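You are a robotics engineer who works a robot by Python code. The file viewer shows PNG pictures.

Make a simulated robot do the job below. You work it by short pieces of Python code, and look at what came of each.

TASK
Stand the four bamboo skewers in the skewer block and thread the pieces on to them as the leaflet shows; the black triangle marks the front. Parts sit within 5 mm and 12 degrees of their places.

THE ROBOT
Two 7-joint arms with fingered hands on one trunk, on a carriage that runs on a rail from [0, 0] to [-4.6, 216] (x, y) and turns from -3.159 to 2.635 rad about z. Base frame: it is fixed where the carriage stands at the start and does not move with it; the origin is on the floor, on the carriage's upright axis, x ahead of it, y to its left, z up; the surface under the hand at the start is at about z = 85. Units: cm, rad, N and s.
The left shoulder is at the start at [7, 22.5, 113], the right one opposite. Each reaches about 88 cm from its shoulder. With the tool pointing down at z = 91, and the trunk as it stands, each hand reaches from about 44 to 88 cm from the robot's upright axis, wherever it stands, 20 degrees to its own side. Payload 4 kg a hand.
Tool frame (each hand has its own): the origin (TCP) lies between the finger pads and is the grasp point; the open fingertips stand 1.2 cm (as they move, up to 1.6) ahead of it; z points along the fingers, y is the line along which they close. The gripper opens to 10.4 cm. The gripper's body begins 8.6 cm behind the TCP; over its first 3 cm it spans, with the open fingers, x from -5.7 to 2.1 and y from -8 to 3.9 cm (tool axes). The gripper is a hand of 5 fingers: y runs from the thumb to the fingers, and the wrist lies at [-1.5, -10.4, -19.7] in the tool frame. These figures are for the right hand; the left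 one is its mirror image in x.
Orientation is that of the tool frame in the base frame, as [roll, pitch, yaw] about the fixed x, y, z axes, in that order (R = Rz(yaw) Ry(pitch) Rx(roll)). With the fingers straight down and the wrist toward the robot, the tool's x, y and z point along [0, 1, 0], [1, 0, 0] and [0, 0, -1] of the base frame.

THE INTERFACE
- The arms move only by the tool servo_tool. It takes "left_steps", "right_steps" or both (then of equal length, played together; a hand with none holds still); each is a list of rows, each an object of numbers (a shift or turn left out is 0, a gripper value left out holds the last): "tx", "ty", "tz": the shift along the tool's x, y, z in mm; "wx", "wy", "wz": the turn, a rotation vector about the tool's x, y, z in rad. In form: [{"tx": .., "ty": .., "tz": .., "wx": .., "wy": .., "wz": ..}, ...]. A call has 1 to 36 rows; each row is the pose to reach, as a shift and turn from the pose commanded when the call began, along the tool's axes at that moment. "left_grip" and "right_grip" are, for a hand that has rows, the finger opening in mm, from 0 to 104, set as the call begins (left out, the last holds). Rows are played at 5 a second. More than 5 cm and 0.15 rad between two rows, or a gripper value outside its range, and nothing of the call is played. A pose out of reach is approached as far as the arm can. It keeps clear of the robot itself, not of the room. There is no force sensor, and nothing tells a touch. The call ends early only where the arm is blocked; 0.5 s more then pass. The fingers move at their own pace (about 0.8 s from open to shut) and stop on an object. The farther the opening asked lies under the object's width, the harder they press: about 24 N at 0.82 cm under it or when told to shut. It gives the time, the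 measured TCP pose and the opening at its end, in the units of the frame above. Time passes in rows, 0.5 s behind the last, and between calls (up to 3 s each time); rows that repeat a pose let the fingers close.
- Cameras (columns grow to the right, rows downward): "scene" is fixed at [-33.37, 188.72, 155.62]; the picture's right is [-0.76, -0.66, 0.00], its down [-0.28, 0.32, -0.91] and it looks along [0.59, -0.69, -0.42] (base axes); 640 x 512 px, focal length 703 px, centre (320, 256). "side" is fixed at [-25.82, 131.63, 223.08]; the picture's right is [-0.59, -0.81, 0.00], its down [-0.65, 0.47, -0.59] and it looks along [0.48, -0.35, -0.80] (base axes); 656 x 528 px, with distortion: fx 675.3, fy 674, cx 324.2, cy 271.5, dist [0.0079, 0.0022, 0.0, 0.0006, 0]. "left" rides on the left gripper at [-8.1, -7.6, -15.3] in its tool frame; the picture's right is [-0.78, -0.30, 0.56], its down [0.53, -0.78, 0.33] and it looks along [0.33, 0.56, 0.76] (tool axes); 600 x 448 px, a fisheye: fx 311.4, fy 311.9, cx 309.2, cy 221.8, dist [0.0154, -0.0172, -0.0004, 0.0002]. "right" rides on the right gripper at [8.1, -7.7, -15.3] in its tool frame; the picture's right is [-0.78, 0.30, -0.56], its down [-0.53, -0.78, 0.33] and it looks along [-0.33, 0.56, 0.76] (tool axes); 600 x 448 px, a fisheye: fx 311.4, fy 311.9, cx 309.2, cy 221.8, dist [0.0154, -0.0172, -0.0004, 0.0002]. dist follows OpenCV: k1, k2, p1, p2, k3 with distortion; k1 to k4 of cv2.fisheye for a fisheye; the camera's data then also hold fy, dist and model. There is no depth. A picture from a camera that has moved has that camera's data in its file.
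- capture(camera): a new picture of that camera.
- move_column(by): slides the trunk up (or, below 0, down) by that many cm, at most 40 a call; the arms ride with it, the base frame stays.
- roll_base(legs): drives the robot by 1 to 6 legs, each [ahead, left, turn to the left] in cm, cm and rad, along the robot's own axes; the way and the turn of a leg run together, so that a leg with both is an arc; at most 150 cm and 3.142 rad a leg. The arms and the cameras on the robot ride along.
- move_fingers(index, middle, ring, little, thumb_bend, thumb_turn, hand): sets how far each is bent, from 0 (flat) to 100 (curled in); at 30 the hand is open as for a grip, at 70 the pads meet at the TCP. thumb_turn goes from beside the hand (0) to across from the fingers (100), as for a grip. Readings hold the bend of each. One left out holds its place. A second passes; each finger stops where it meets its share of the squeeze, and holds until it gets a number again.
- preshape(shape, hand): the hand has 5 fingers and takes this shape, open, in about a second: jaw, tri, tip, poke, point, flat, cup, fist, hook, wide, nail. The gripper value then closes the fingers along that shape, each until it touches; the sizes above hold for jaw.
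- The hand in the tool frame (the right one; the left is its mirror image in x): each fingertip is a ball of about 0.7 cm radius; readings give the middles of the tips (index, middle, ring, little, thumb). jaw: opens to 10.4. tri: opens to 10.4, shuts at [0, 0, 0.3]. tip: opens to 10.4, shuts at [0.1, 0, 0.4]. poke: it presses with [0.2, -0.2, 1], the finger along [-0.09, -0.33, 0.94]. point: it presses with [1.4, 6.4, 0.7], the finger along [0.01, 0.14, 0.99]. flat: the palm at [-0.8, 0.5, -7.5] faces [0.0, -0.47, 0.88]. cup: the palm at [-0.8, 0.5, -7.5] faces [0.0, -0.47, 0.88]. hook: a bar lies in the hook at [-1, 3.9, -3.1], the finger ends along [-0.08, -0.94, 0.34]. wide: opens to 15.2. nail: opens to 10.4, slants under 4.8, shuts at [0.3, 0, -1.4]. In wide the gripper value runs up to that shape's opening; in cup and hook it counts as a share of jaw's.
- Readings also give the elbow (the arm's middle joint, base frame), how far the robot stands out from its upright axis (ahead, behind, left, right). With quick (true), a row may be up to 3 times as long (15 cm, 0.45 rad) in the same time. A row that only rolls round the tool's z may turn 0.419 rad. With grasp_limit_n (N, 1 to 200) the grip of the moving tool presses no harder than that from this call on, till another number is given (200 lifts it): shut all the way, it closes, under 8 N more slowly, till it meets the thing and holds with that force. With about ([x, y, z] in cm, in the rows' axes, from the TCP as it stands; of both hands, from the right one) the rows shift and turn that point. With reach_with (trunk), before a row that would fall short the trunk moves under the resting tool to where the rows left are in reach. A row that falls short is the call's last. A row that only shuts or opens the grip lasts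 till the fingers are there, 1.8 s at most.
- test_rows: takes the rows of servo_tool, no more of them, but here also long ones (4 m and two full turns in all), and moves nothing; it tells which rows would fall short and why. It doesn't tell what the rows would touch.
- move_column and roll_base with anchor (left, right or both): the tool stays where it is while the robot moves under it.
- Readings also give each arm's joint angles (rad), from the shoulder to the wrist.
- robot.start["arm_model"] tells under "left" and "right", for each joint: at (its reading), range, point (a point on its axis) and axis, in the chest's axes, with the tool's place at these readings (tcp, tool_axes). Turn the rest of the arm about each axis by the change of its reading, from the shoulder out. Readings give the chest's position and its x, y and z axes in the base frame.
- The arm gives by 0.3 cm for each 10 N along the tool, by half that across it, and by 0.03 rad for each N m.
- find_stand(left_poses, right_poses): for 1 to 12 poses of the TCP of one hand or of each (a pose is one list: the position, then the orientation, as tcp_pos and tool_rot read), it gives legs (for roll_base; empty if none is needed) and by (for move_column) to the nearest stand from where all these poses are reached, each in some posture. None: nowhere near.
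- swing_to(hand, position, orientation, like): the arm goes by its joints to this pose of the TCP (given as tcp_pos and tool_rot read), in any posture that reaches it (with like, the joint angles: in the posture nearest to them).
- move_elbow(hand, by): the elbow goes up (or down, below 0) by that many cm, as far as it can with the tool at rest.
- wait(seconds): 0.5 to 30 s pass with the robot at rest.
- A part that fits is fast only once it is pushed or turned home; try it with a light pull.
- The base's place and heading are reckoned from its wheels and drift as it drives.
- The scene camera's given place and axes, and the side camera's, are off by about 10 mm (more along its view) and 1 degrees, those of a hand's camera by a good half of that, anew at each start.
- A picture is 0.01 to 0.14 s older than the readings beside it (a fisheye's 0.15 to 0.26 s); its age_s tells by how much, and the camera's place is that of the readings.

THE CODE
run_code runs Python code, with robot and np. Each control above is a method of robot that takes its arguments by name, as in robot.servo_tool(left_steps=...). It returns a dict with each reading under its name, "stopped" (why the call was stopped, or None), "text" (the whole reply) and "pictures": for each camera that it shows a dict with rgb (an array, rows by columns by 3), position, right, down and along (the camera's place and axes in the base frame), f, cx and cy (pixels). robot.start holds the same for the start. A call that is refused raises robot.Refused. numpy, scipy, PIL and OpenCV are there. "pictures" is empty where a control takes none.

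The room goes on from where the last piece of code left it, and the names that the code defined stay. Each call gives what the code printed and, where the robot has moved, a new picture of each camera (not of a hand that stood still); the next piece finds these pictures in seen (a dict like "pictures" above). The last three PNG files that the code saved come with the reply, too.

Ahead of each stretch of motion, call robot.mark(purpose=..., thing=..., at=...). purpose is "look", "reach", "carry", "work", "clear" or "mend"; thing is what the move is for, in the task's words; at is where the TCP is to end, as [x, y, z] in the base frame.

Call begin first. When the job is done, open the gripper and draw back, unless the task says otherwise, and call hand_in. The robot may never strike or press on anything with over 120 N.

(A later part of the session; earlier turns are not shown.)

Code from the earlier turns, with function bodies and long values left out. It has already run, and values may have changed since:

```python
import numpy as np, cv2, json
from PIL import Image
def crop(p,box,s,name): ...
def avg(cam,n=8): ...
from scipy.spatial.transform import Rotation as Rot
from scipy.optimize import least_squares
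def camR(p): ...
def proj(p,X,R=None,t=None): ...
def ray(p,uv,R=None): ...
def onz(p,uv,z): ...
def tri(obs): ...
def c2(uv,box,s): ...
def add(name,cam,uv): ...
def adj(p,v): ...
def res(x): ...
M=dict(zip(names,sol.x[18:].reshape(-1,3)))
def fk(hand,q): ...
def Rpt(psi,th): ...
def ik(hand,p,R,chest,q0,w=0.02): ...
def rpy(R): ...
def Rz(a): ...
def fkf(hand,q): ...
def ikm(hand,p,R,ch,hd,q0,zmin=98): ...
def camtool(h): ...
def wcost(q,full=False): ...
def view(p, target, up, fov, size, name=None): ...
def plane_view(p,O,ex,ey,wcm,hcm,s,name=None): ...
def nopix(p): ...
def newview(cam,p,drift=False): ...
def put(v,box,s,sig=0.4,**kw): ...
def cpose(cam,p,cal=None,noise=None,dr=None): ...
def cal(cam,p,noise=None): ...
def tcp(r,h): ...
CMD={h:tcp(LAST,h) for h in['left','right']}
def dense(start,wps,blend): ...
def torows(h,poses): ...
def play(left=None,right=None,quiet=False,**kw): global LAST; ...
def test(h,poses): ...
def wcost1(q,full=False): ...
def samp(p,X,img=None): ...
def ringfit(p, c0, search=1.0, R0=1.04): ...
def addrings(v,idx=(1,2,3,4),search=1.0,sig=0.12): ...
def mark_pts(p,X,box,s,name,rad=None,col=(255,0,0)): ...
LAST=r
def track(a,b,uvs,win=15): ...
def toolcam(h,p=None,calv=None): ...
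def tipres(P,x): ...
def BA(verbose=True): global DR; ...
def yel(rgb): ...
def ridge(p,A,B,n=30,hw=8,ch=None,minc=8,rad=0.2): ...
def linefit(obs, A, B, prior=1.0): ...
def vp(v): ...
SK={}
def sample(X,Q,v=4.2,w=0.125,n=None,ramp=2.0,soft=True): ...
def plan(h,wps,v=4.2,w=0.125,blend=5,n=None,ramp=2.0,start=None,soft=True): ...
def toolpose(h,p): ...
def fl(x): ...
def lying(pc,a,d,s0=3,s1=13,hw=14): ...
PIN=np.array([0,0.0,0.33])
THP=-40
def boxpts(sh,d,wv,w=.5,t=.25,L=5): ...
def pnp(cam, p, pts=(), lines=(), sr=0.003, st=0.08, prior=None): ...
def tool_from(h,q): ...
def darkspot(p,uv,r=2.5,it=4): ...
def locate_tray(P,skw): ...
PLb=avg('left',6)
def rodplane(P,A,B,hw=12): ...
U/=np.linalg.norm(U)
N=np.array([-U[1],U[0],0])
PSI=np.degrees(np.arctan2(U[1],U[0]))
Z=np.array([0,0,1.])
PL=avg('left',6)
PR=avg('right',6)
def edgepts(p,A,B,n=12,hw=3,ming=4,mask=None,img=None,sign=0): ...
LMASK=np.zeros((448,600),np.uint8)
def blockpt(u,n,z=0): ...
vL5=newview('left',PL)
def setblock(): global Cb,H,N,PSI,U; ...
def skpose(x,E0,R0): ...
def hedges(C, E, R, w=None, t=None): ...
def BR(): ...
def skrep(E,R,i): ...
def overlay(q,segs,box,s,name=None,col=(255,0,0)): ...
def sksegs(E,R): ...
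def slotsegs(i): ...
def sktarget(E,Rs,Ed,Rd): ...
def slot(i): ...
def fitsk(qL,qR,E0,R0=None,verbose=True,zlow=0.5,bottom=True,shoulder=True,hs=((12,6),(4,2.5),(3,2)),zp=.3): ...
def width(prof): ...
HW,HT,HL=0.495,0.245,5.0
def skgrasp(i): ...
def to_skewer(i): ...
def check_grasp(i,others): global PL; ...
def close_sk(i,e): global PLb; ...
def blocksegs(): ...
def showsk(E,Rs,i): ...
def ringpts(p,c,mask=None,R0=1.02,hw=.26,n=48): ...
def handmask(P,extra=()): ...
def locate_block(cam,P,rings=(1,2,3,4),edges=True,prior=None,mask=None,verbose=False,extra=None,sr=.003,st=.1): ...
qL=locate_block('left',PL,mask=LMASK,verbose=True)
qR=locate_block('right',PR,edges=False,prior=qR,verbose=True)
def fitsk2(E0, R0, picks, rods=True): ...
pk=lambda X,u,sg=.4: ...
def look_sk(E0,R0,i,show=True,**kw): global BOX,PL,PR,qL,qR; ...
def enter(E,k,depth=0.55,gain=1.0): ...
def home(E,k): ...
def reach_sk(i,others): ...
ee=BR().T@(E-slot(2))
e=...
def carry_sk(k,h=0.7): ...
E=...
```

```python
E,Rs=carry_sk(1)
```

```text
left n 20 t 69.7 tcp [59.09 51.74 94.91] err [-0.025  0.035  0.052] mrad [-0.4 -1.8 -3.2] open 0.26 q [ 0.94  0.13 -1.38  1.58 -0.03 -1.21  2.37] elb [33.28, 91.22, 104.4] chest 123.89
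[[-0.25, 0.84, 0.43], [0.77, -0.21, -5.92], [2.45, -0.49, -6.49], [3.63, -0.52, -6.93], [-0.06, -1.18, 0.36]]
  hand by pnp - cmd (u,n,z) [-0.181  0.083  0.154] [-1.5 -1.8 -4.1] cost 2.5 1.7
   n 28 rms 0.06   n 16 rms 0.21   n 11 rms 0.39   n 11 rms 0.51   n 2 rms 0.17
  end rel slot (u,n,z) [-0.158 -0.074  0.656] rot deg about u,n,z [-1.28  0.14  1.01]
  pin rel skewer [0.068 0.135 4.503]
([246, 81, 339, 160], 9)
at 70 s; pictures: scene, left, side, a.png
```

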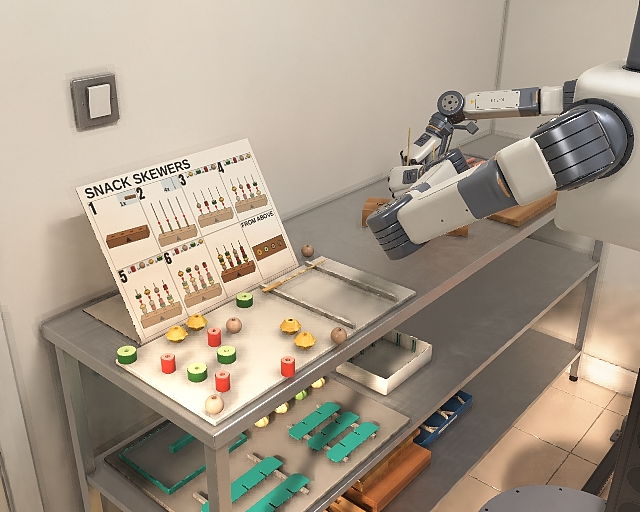

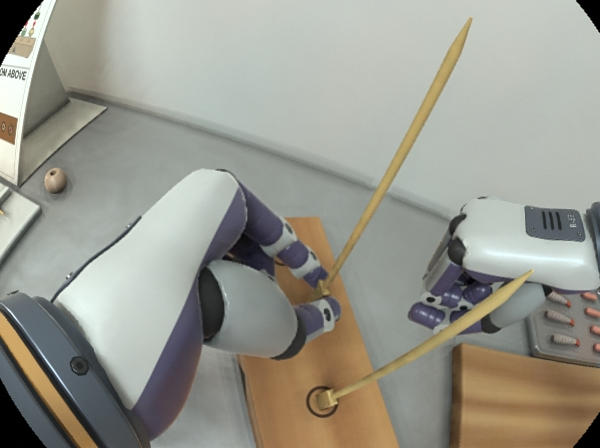

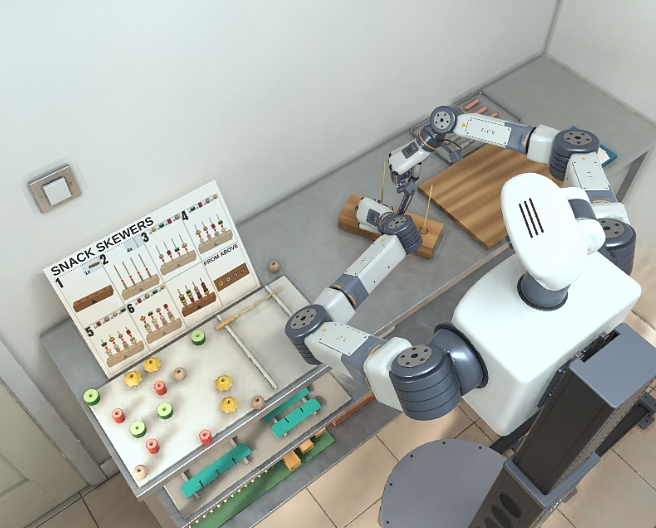

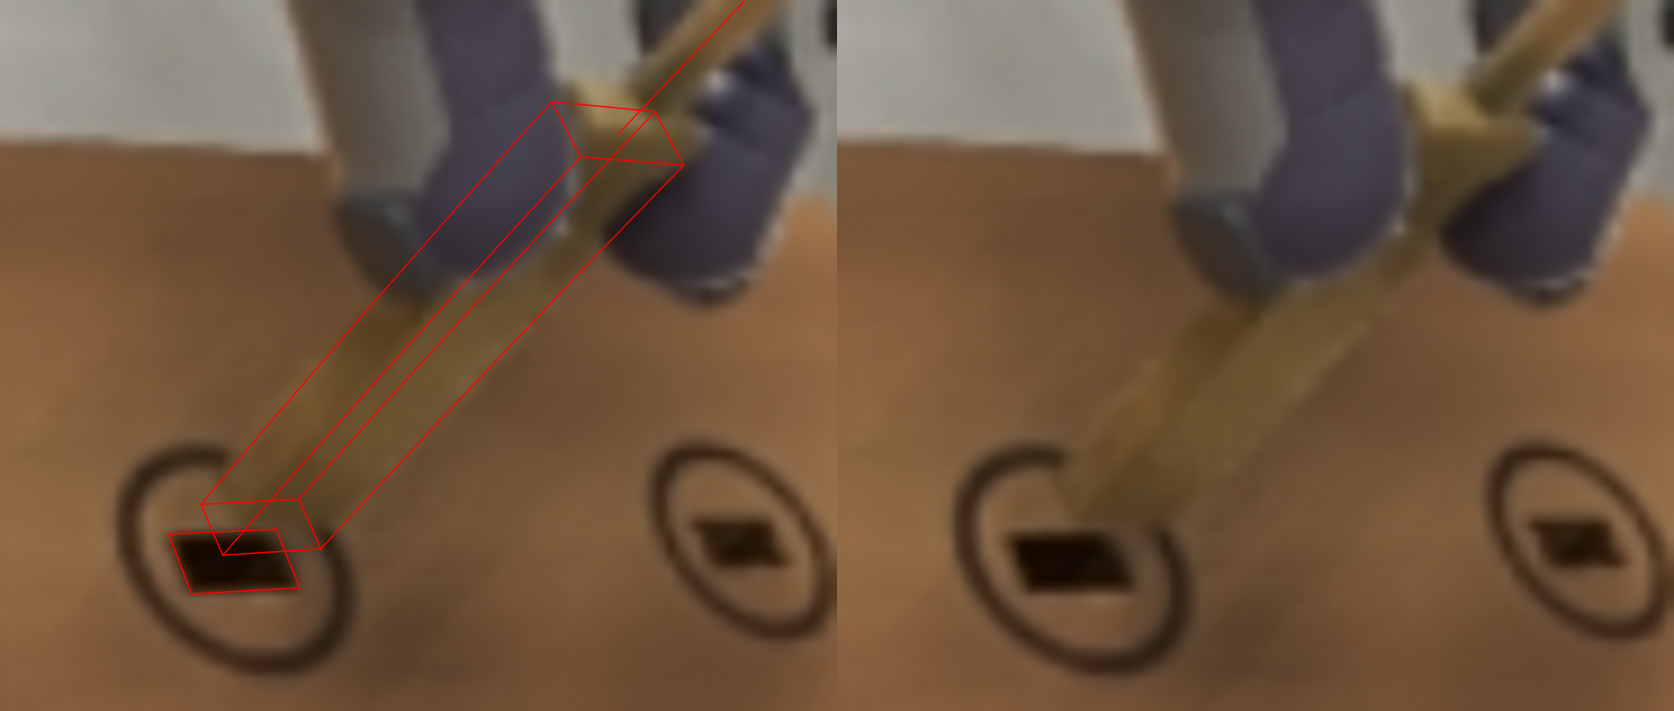

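```python
def far_pts(P,q0):
    # carry B4, m3 over from a calibrated view by local patch alignment
    out=[]
    for n,sz in(('B4',2.0),('m3',1.6)):
        ref=vp(vL5); X=M[n]
        if n=='B4':
            a=view(ref,X,Z,np.degrees(2*2.1/np.linalg.norm(X-ref['position'])),(64,64)); b=view(q0,X,Z,np.degrees(2*2.1/np.linalg.norm(X-q0['position'])),(64,64))
            f=lambda im:cv2.GaussianBlur(((im[...,0].astype(np.float32)-im[...,2])/(im.mean(2)+10)).astype(np.float32),(0,0),1)
            cs=[]
            for im in(a,b):
                g=f(im); m=g>(np.median(g[28:36,28:36])+np.median(np.r_[g[:4].ravel(),g[:,-4:].ravel()]))/2
                cn=max(cv2.findContours(m.astype(np.uint8),0,1)[0],key=len)[:,0].astype(float)
                s=least_squares(lambda x:np.hypot(*(cn-x[:2]).T)-x[2],[32,32,22],loss='soft_l1',f_scale=.5); cs.append(s.x)
            d=(cs[1]-cs[0])[:2]*4.2/64; C=q0['position']; al=(X-C)/np.linalg.norm(X-C); rr=np.cross(al,Z); rr/=np.linalg.norm(rr); dd=np.cross(al,rr)
            out.append((X,proj(q0,X+d[0]*rr+d[1]*dd)[0],0.35)); print('  B4',d,cs[0],cs[1])
    return out
ex=far_pts(PL,qL)
qL=locate_block('left',PL,mask=LMASK,verbose=True,extra=ex); t_,R_=tool_from('left',qL); print(BR().T@(t_-CMD['left'][0]),BR().T@(toolpose('left',PL)[0]-CMD['left'][0]))
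bx,s_=BOX[0][:2],BOX[1]; pk=lambda X,u,sg=.4:(qR,np.array(X),c2(u,bx,s_),sg)
E,Rs=fitsk2(E,Rs,[pk([-HW,-HT,0],(245,523)),pk([-HW,HT,0],(218,474),.6),pk([-HW,-HT,HL],(595,124)),pk([HW,-HT,HL],(703,135))])
skrep(E,Rs,1); print(Rs.T@(t_+R_@PIN-E)); BOX=showsk(E,Rs,1)
overlay(qL,blocksegs()+sksegs(E,Rs),(220,200,420,448),4,'b.png');
```

```text
B4 [0.013 0.033] [31.268 31.343 22.831] [31.47  31.852 22.391]
 ring3 34 0.06 edge 11 -0.04 edge 15 0.05 edge 5 -0.13
   left [ 0.23   1.28   0.594 -0.143 -0.02   0.112] 2.61
[-0.183  0.083  0.163] [-0.036  0.014  0.064]
  pick res px [-1.1  0.4 -0.4  0.1  0.9 -0.1  0.5  0.2]
  end rel slot (u,n,z) [-0.19  -0.016  0.973] rot deg about u,n,z [-0.95  0.34 -0.86]
[0.08  0.11  4.193]
at 70 s; pictures: a.png, b.png
```

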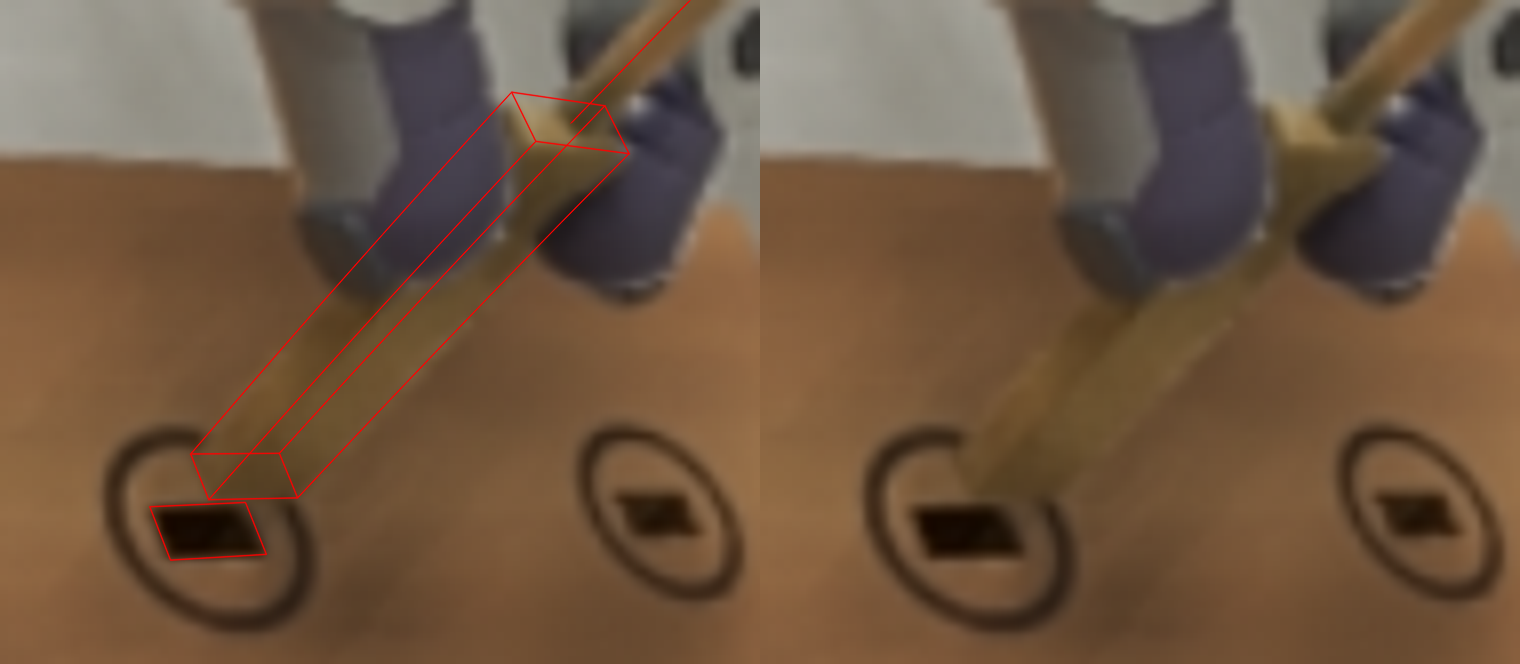

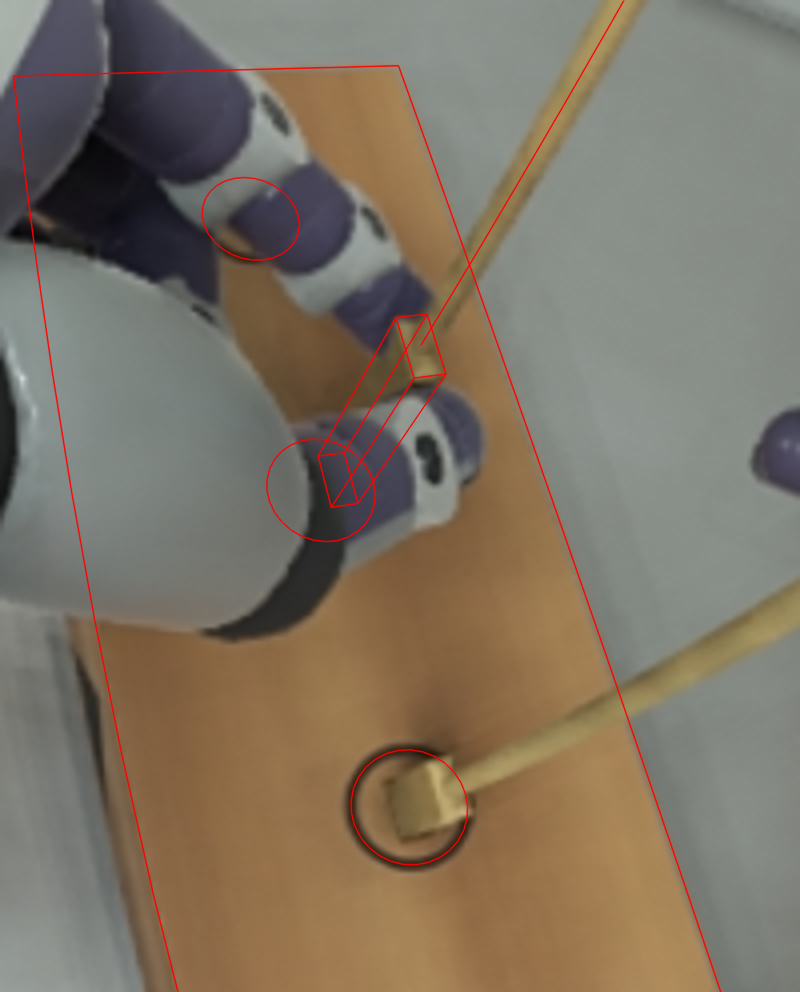

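```python
Ed=slot(1)+0.3*Z; tg=sktarget(E+0.02*U,Rs,Ed,BR()); dT=tg[0]-CMD['left'][0]
PINREL=Rs.T@(t_+R_@PIN-E)
r=play(left=plan('left',[tg],v=1.0,w=.05))
def look2(E0,k):
    global PL,PR,qL,qR,BOX
    PL=avg('left',6); PR=avg('right',6)
    qR=locate_block('right',PR,edges=False,prior=qR); qL=locate_block('left',PL,mask=LMASK)
    t_,R_=tool_from('left',qL); print('  hand by pnp - cmd (u,n,z)',BR().T@(t_-CMD['left'][0]),'cost',round(qL['cost'],1))
    E0=E0.copy(); E0[2]=(t_+R_@PIN)[2]-PINREL[2]
    E,Rs=fitsk(qL,qR,E0,BR(),bottom=False,shoulder=False,zp=.01,zlow=max(.5,slot(k)[2]-E0[2]+.5),hs=((6,3),(3,2),(3,1.5))); skrep(E,Rs,k); print('  pin rel skewer',Rs.T@(t_+R_@PIN-E))
    BOX=showsk(E,Rs,k); print(BOX); return E,Rs
E,Rs=look2(Ed,1)
```

```text
left n 4 t 70.7 tcp [59.16 51.85 94.32] err [-0.103  0.121  0.128] mrad [ 2.2 -2.9 -1.4] open 0.26 q [ 0.95  0.11 -1.4   1.55 -0.03 -1.23  2.38] elb [33.34, 90.8, 104.35] chest 123.92
  hand by pnp - cmd (u,n,z) [-0.094  0.063 -0.006] cost 2.1
   n 26 rms 0.03   n 16 rms 0.13   n 9 rms 0.55   n 11 rms 0.59
  end rel slot (u,n,z) [0.051 0.005 0.131] rot deg about u,n,z [0.15 0.04 1.84]
  pin rel skewer [0.101 0.099 4.193]
([246, 86, 336, 160], 9)
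at 71 s; pictures: scene, left, side, a.png
```

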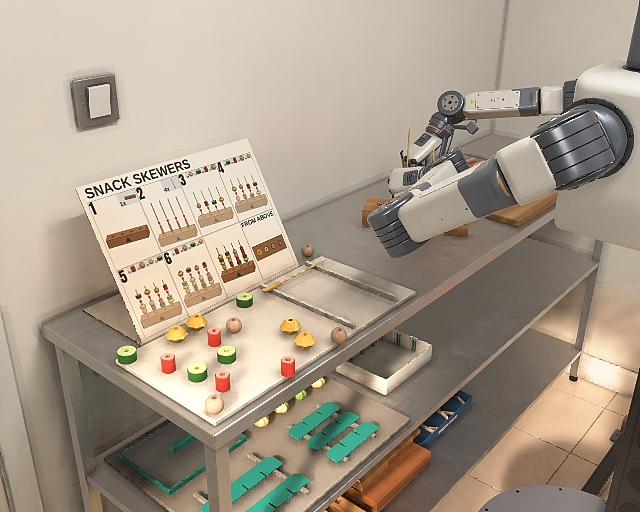

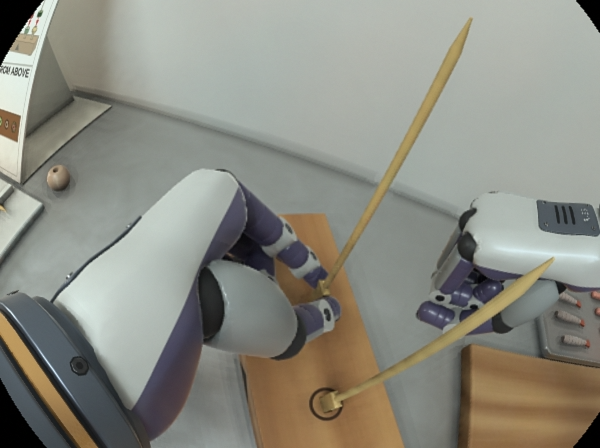

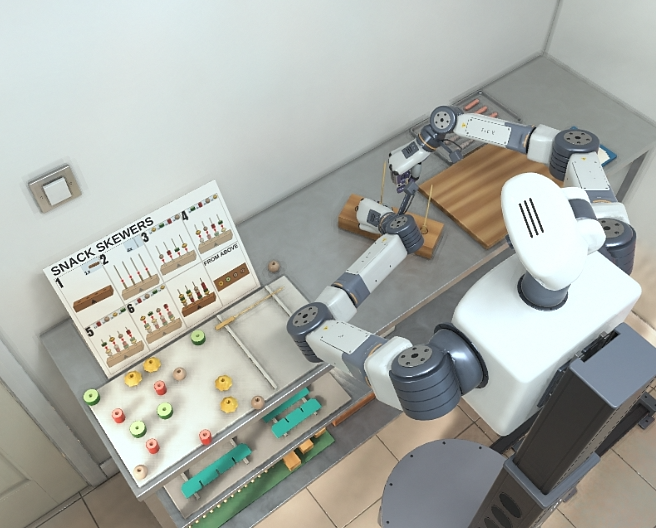

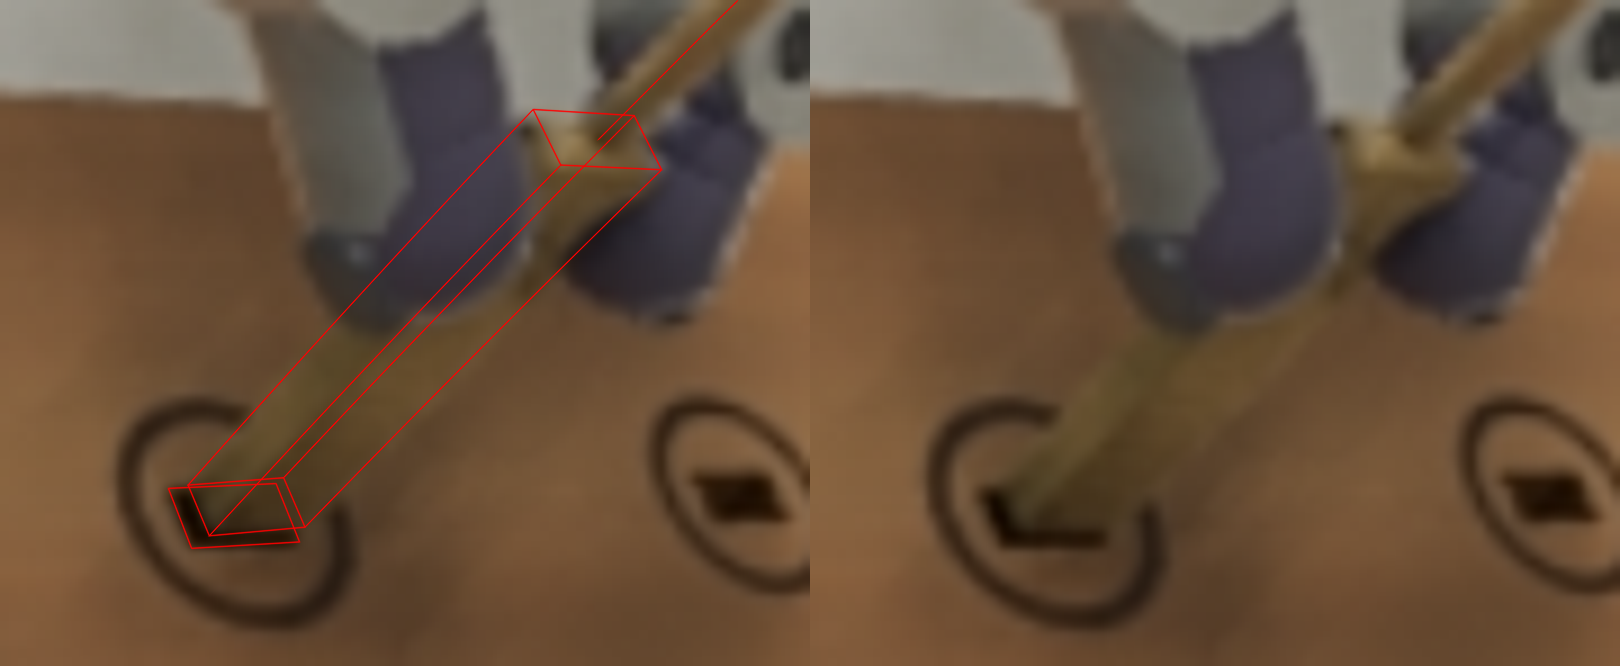

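```python
def enter(E,k,depth=0.6,gain=1.0):
    T,R=CMD['left']; e=BR().T@(E-slot(k)); T1=T-gain*(e[0]*U+e[1]*N); h=max(e[2],.2)
    robot.mark(purpose='work',thing='bamboo skewer',at=fl(slot(k)+1.4*Z))
    r=play(left=[(T1-.03*Z,R),(T1-(h-.1)*Z,R),(T1-(h+.1)*Z,R),(T1-(h+depth-.15)*Z,R),(T1-(h+depth-.02)*Z,R),(T1-(h+depth)*Z,R)])
    return look2(slot(k)-depth*Z,k)
def tipinhand(P):
    tc=toolcam('left',P); R=Rpt(0,THP); dT=R.T@np.array([0,-1.,0]); n,rs,tc=rodplane(P,PIN+3*dT,PIN+12*dT,hw=25)
    y=yel(P['rgb'])[:70,440:520]>12; ys,xs=np.where(y); i=np.argmin(ys-0.4*xs); return np.array([xs[i]+440,ys[i]])
t0_=tipinhand(PL)
E,Rs=enter(E,1); t1_=tipinhand(PL); print('tip in hand picture',t0_,t1_)
```

```text
left n 6 t 72.1 tcp [59.21 51.72 93.36] err [-0.011  0.02  -0.032] mrad [ 0.3 -1.8 -2.7] open 0.26 q [ 0.94  0.11 -1.4   1.54 -0.05 -1.21  2.39] elb [33.02, 90.58, 104.2] chest 123.91
  hand by pnp - cmd (u,n,z) [-0.033  0.022  0.02 ] cost 1.2
   n 26 rms 0.05   n 16 rms 0.11   n 8 rms 0.7   n 10 rms 0.35
  end rel slot (u,n,z) [ 0.035 -0.021 -0.643] rot deg about u,n,z [0.93 0.71 5.94]
  pin rel skewer [0.085 0.127 4.193]
([246, 94, 328, 161], 10)
tip in hand picture [471  17] [473  18]
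at 72 s; pictures: scene, left, side, a.png
```

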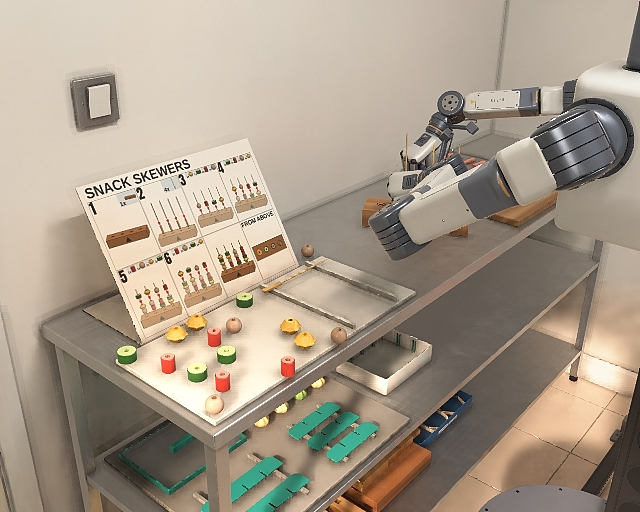

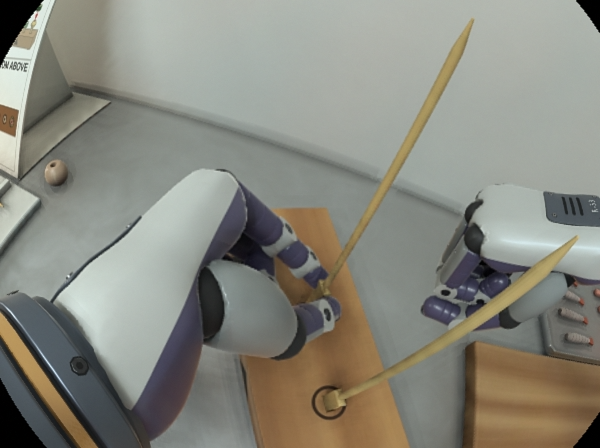

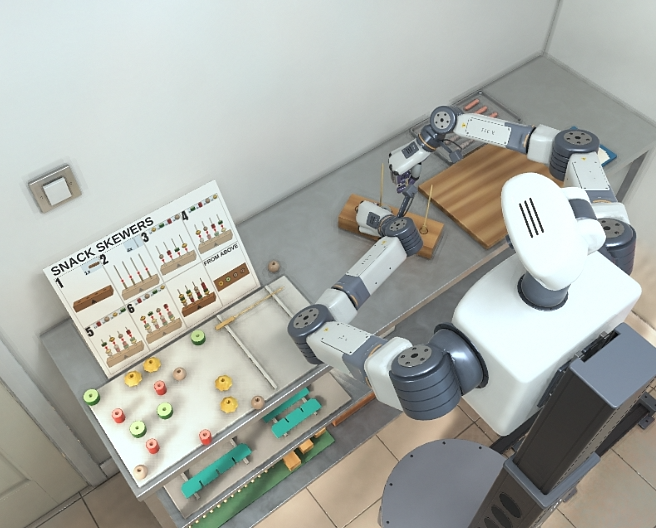

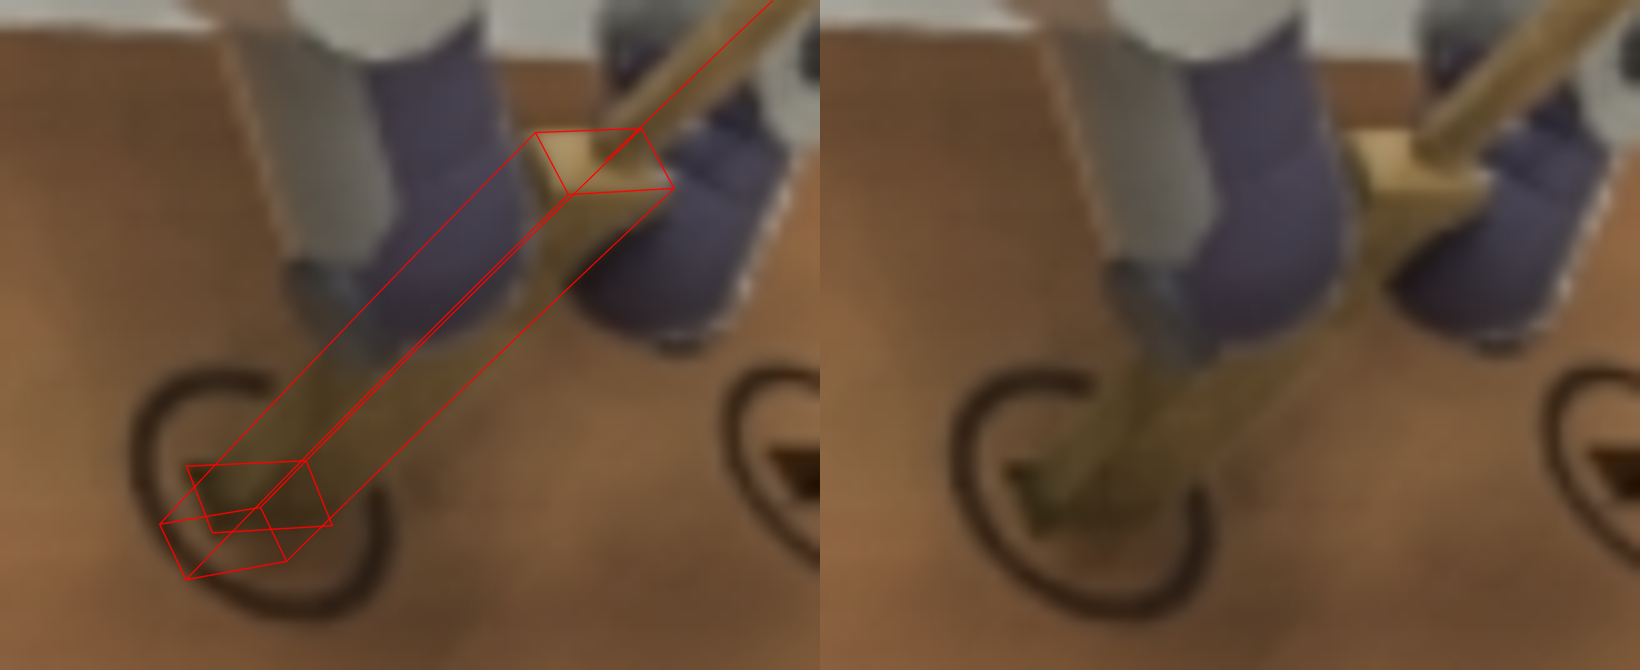

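```python
def home(E,k):
    T,R=CMD['left']; e=BR().T@(E-slot(k)); T1=T-0.7*(e[0]*U+e[1]*N)
    r=play(left=plan('left',[(T1-.3*Z,R),(T1-(3.05+e[2])*Z,R)],v=.8,blend=.1))
    robot.mark(purpose='clear',thing='bamboo skewer',at=fl(CMD['left'][0]+8*N+3.5*Z))
    r=play(left=[CMD['left']],left_grip=26)
    return look_sk(slot(k)-3*Z,BR(),k,bottom=False,shoulder=False,zp=.01,zlow=3.2,hs=((8,4),(3,2),(3,1.5)))
E,Rs=home(E,1)
if LAST['left_opening']>2 and abs(tcp(LAST,'left')[0][2]-CMD['left'][0][2])<.25: e=reach_sk(1,(1,))
```

```text
left n 7 t 73.9 tcp [59.14 51.86 91.16] err [-0.052  0.159  0.175] mrad [ 0.1 -3.4 -1.2] open 0.22 q [ 0.9   0.11 -1.41  1.5  -0.09 -1.17  2.41] elb [32.17, 90.3, 103.27] chest 124.01
left n 1 t 75.3 tcp [59.2  51.72 90.99] err [0.008 0.019 0.005] mrad [ 0.3 -1.8 -1.7] open 2.85 q [ 0.9   0.1  -1.41  1.49 -0.09 -1.17  2.41] elb [32.17, 90.3, 103.27] chest 124.0
  hand by pnp - cmd (u,n,z) [ 0.026  0.065 -0.08 ] [ 0.6 -1.1 -2.4] cost 3.0 2.3
   n 22 rms 0.05   n 12 rms 0.55   n 8 rms 0.07   n 9 rms 0.46
  end rel slot (u,n,z) [-0.021  0.033 -3.   ] rot deg about u,n,z [ 0.26 -0.27 57.86]
  pin rel skewer [ 0.203 -0.137  4.042]
([246, 103, 307, 161], 10)
left n 20 t 80.4 tcp [56.84 98.84 87.24] err [-0.001  0.158 -0.073] mrad [-2.1 -0.5 -1.2] open 2.72 q [ 1.31  0.77 -1.84  1.72  0.4  -1.46  1.06] elb [29.87, 111.29, 116.44] chest 123.78
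  pnp dx [ 0.307 -1.604 -1.295  0.087 -0.046  0.07 ] 2.2 pin - goal [ 0.022  0.189 -0.097] | cam reading [-0.097  0.242 -0.182] tcp reading [-0.001  0.158 -0.073]
at 80 s; pictures: scene, left, side, b.png, a.png
```

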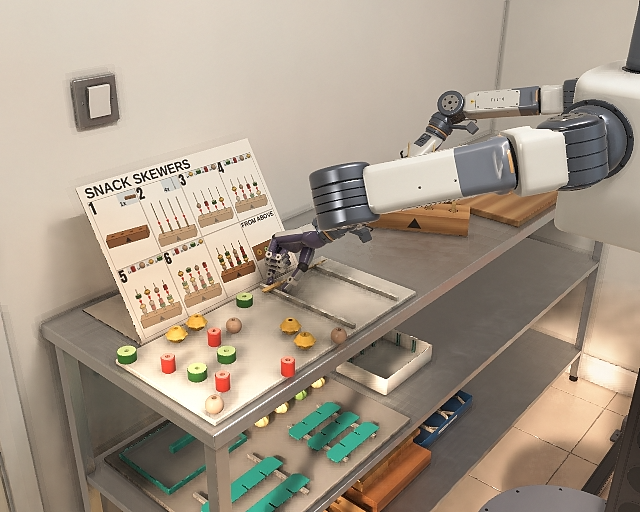

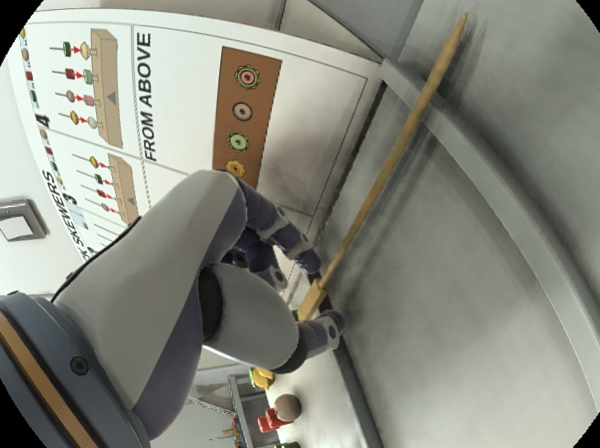

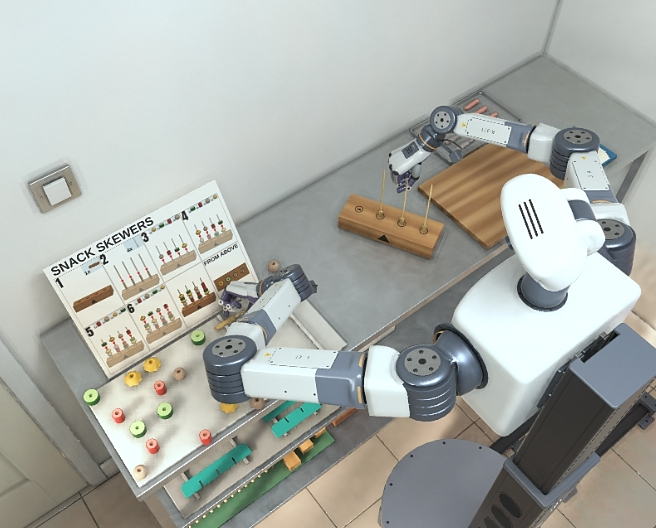

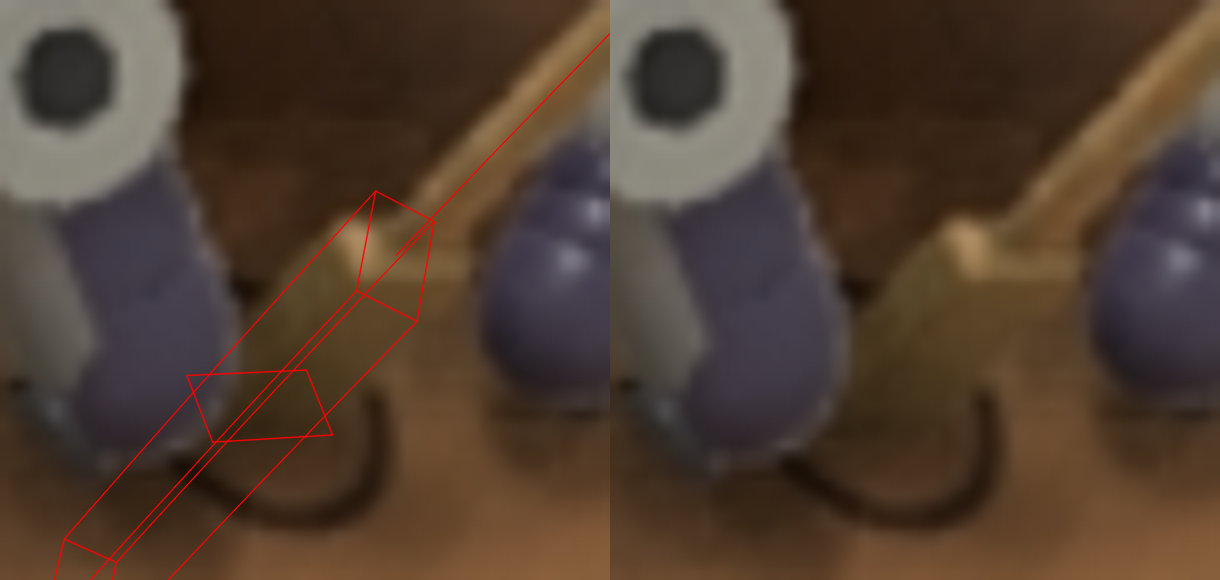

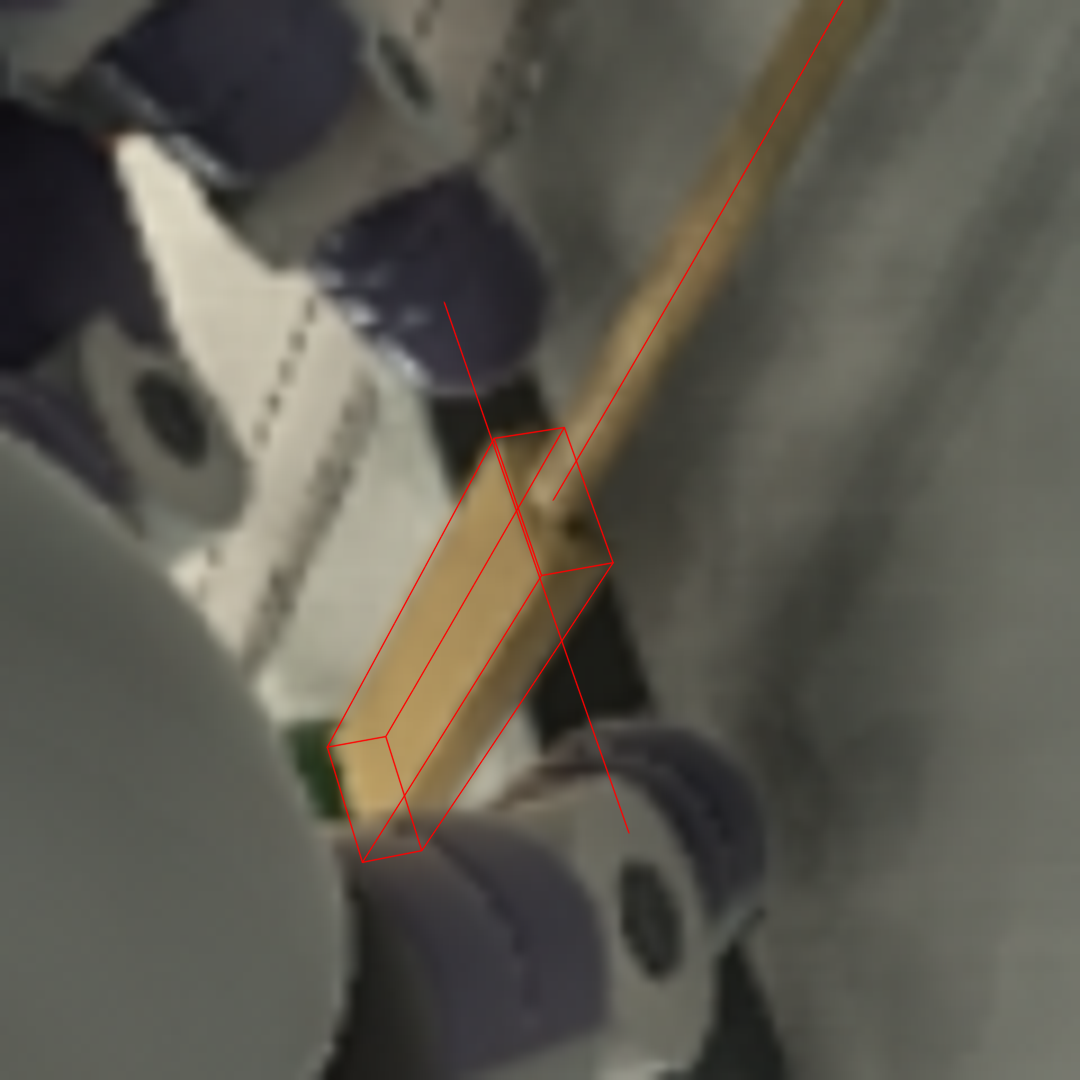

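```python
def close_sk(i,e):
    global PLb
    T,R=CMD['left']; T2=T-np.array([e[0],e[1]*.7,e[2]-0.08])
    r=play(left=[(T2,R)]*8,left_grip=0,grasp_limit_n=6); f=np.array(r['left_fingertips']); gap=f[0,1]-f[4,1]
    PLb=avg('left',4); dT=R.T@SK[i][1]
    n,rs,tc=rodplane(PLb,PIN+3*dT,PIN+13*dT); off=n@(PIN-tc['position']); ang=np.degrees(n@dT); print('  gap',gap,'offset',off,'angle',ang)
    return 1.75<gap<2.3 and abs(off)<.25 and abs(ang)<3
def carry_sk(k,h=0.6):
    global PINREL
    Rp=Rot.from_rotvec(np.radians(-1.0)*U+np.radians(-.3)*N+np.radians(2.5)*Z).as_matrix()@Rpt(PSI,90+THP); Tp=slot(k)+(4.22+h)*Z+0.06*N+0.2*U-Rp@PIN; T,R=CMD['left']; psi0=1.2
    pL=plan('left',[(T+[0,0,3],R),(T+[-1,-7,8],Rpt(psi0+2,-28)),(Tp+9*N+4*Z,Rp),(Tp+1.8*Z,Rp),(Tp,Rp)],blend=[2,5,6,1.5])
    tt=robot.test_rows(left_steps=torows('left',pL))['text']; assert 'every row is in reach' in tt, tt
    robot.mark(purpose='carry',thing='bamboo skewer',at=fl(slot(k)+1.4*Z))
    r=play(left=pL); print(r['left_fingertips']); PINREL=np.array([.1,.1,4.22])
    return look2(slot(k)+h*Z,k)
if close_sk(1,e): 
    E,Rs=carry_sk(0); overlay(qL,blocksegs()+sksegs(E,Rs),(220,200,420,448),4,'b.png')
```

```text
left n 8 t 82.5 tcp [56.64 98.74 87.47] err [-0.179  0.19  -0.02 ] mrad [-3.1  0.3 -0.5] open 0.79 q [ 1.31  0.77 -1.84  1.73  0.4  -1.47  1.06] elb [29.87, 111.29, 116.44] chest 123.78
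  gap 2.0300000000000002 offset -0.02964000148324249 angle -0.9042745094561647
left n 20 t 86.8 tcp [64.68 54.39 94.65] err [ 0.216 -0.262 -0.031] mrad [-1.8 -2.5 -0.2] open 0.7 q [ 0.99  0.15 -1.34  1.44  0.04 -1.06  2.31] elb [33.93, 91.86, 105.79] chest 123.9
[[-0.1, 0.99, 0.42], [0.92, -0.16, -5.93], [2.48, -0.32, -6.6], [3.67, -0.62, -7.11], [0.0, -0.99, 0.28]]
  hand by pnp - cmd (u,n,z) [-0.006 -0.248 -0.034] cost 1.7
   n 30 rms 0.04   n 16 rms 1.1   n 5 rms 0.39   n 12 rms 0.53
  end rel slot (u,n,z) [-0.129  0.109  0.567] rot deg about u,n,z [3.01 3.32 1.56]
  pin rel skewer [ 0.073 -0.081  4.241]
([302, 90, 394, 159], 9)
at 87 s; pictures: scene, left, side, a.png, b.png
```

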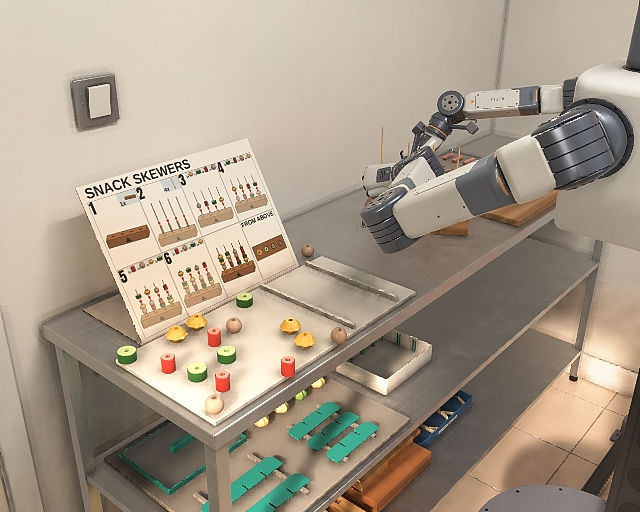

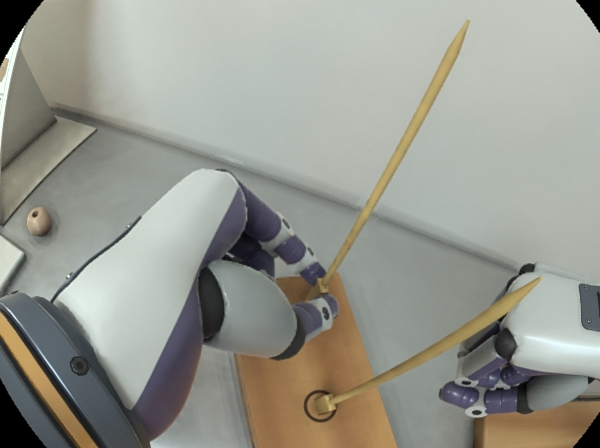

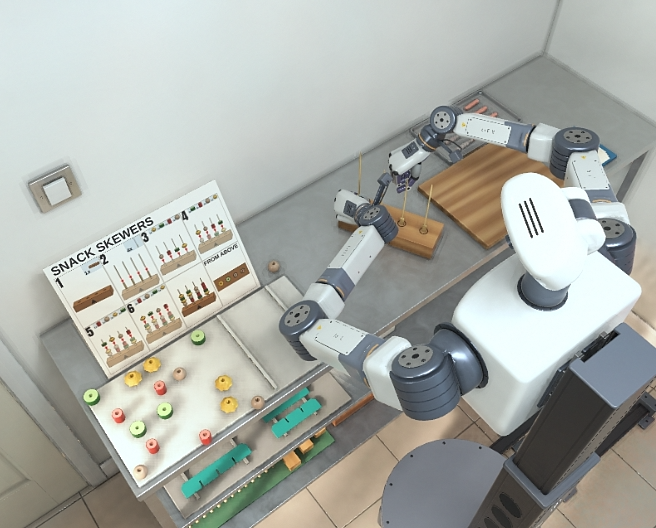

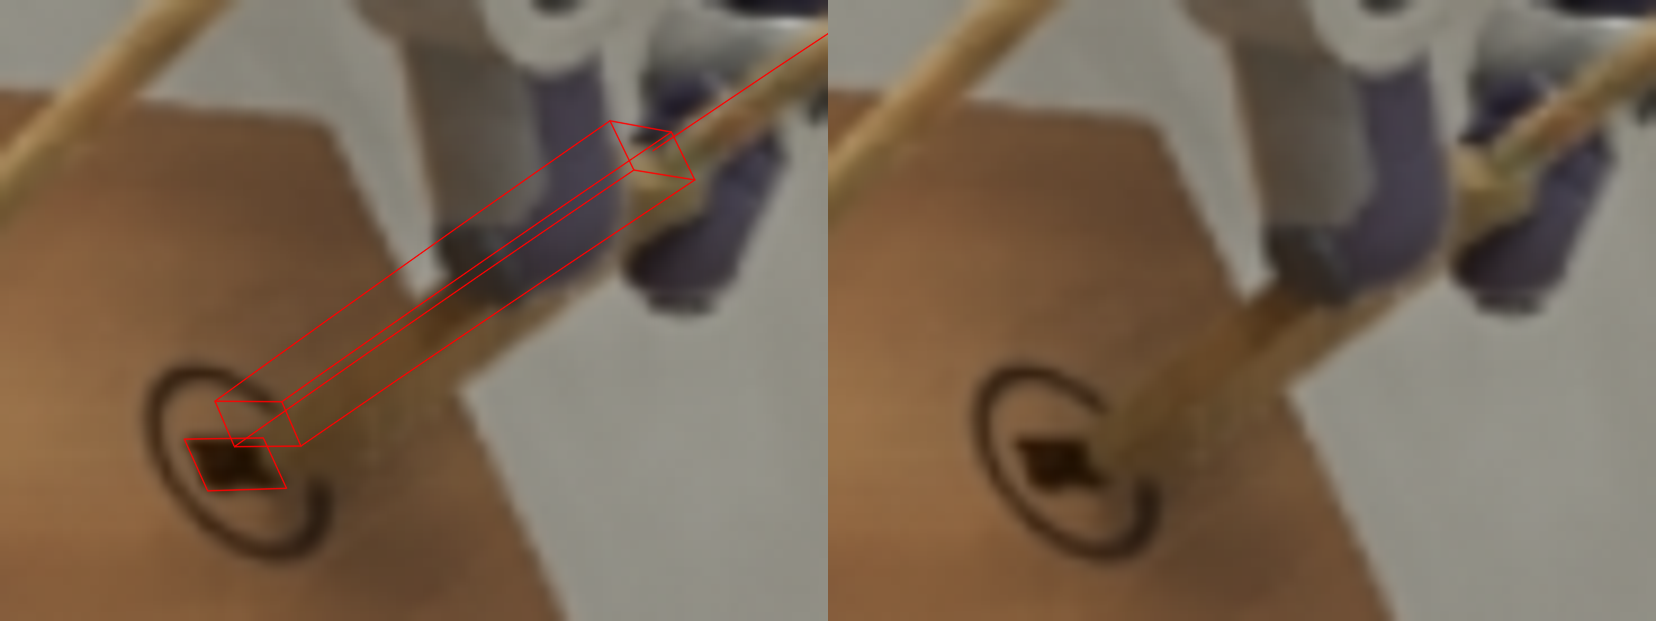

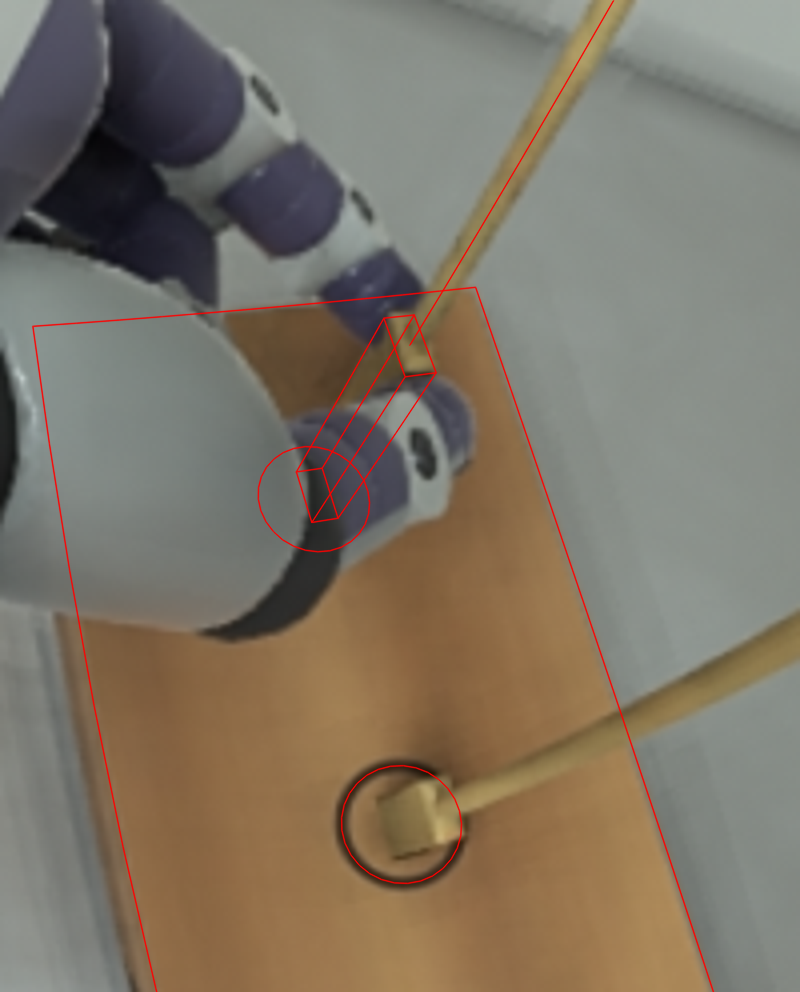

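```python
t_,R_=tool_from('left',qL); E0=t_+R_@PIN-BR()@PINREL; print(BR().T@(E0-slot(0)))
E,Rs=fitsk(qL,qR,E0,BR(),bottom=False,shoulder=False,zp=.01,zlow=.5,hs=((4,2),(3,1.5),(3,1.5))); skrep(E,Rs,0); print(Rs.T@(t_+R_@PIN-E))
def hueimg(P):
    f=P['rgb'].astype(float); g=(f[...,1]-f[...,2])/np.maximum(f[...,0]-f[...,2],8); return np.clip((g-.35)/.45*255,0,255).astype(np.uint8)
PRh=avg('right',24); qR['rgb']=PRh['rgb']
box=(305,95,400,160); hi_=dict(qR,rgb=np.dstack([hueimg(PRh)]*3)); br=dict(qR,rgb=np.clip((PRh['rgb'].astype(float)-15)*1.8,0,255).astype(np.uint8))
Image.fromarray(np.vstack([np.hstack([overlay(br,sksegs(E,Rs)+slotsegs(0),box,9),overlay(br,[],box,9)]),np.hstack([overlay(hi_,sksegs(E,Rs)+slotsegs(0),box,9),overlay(hi_,[],box,9)])])).save('a.png')
```

```text
[ 0.095 -0.289  0.567]
   n 30 rms 0.04   n 16 rms 0.13   n 12 rms 0.29   n 11 rms 0.36
  end rel slot (u,n,z) [ 0.241 -0.24   0.567] rot deg about u,n,z [0.78 0.98 3.68]
[-0.113  0.113  4.218]
at 87 s; pictures: a.png
```

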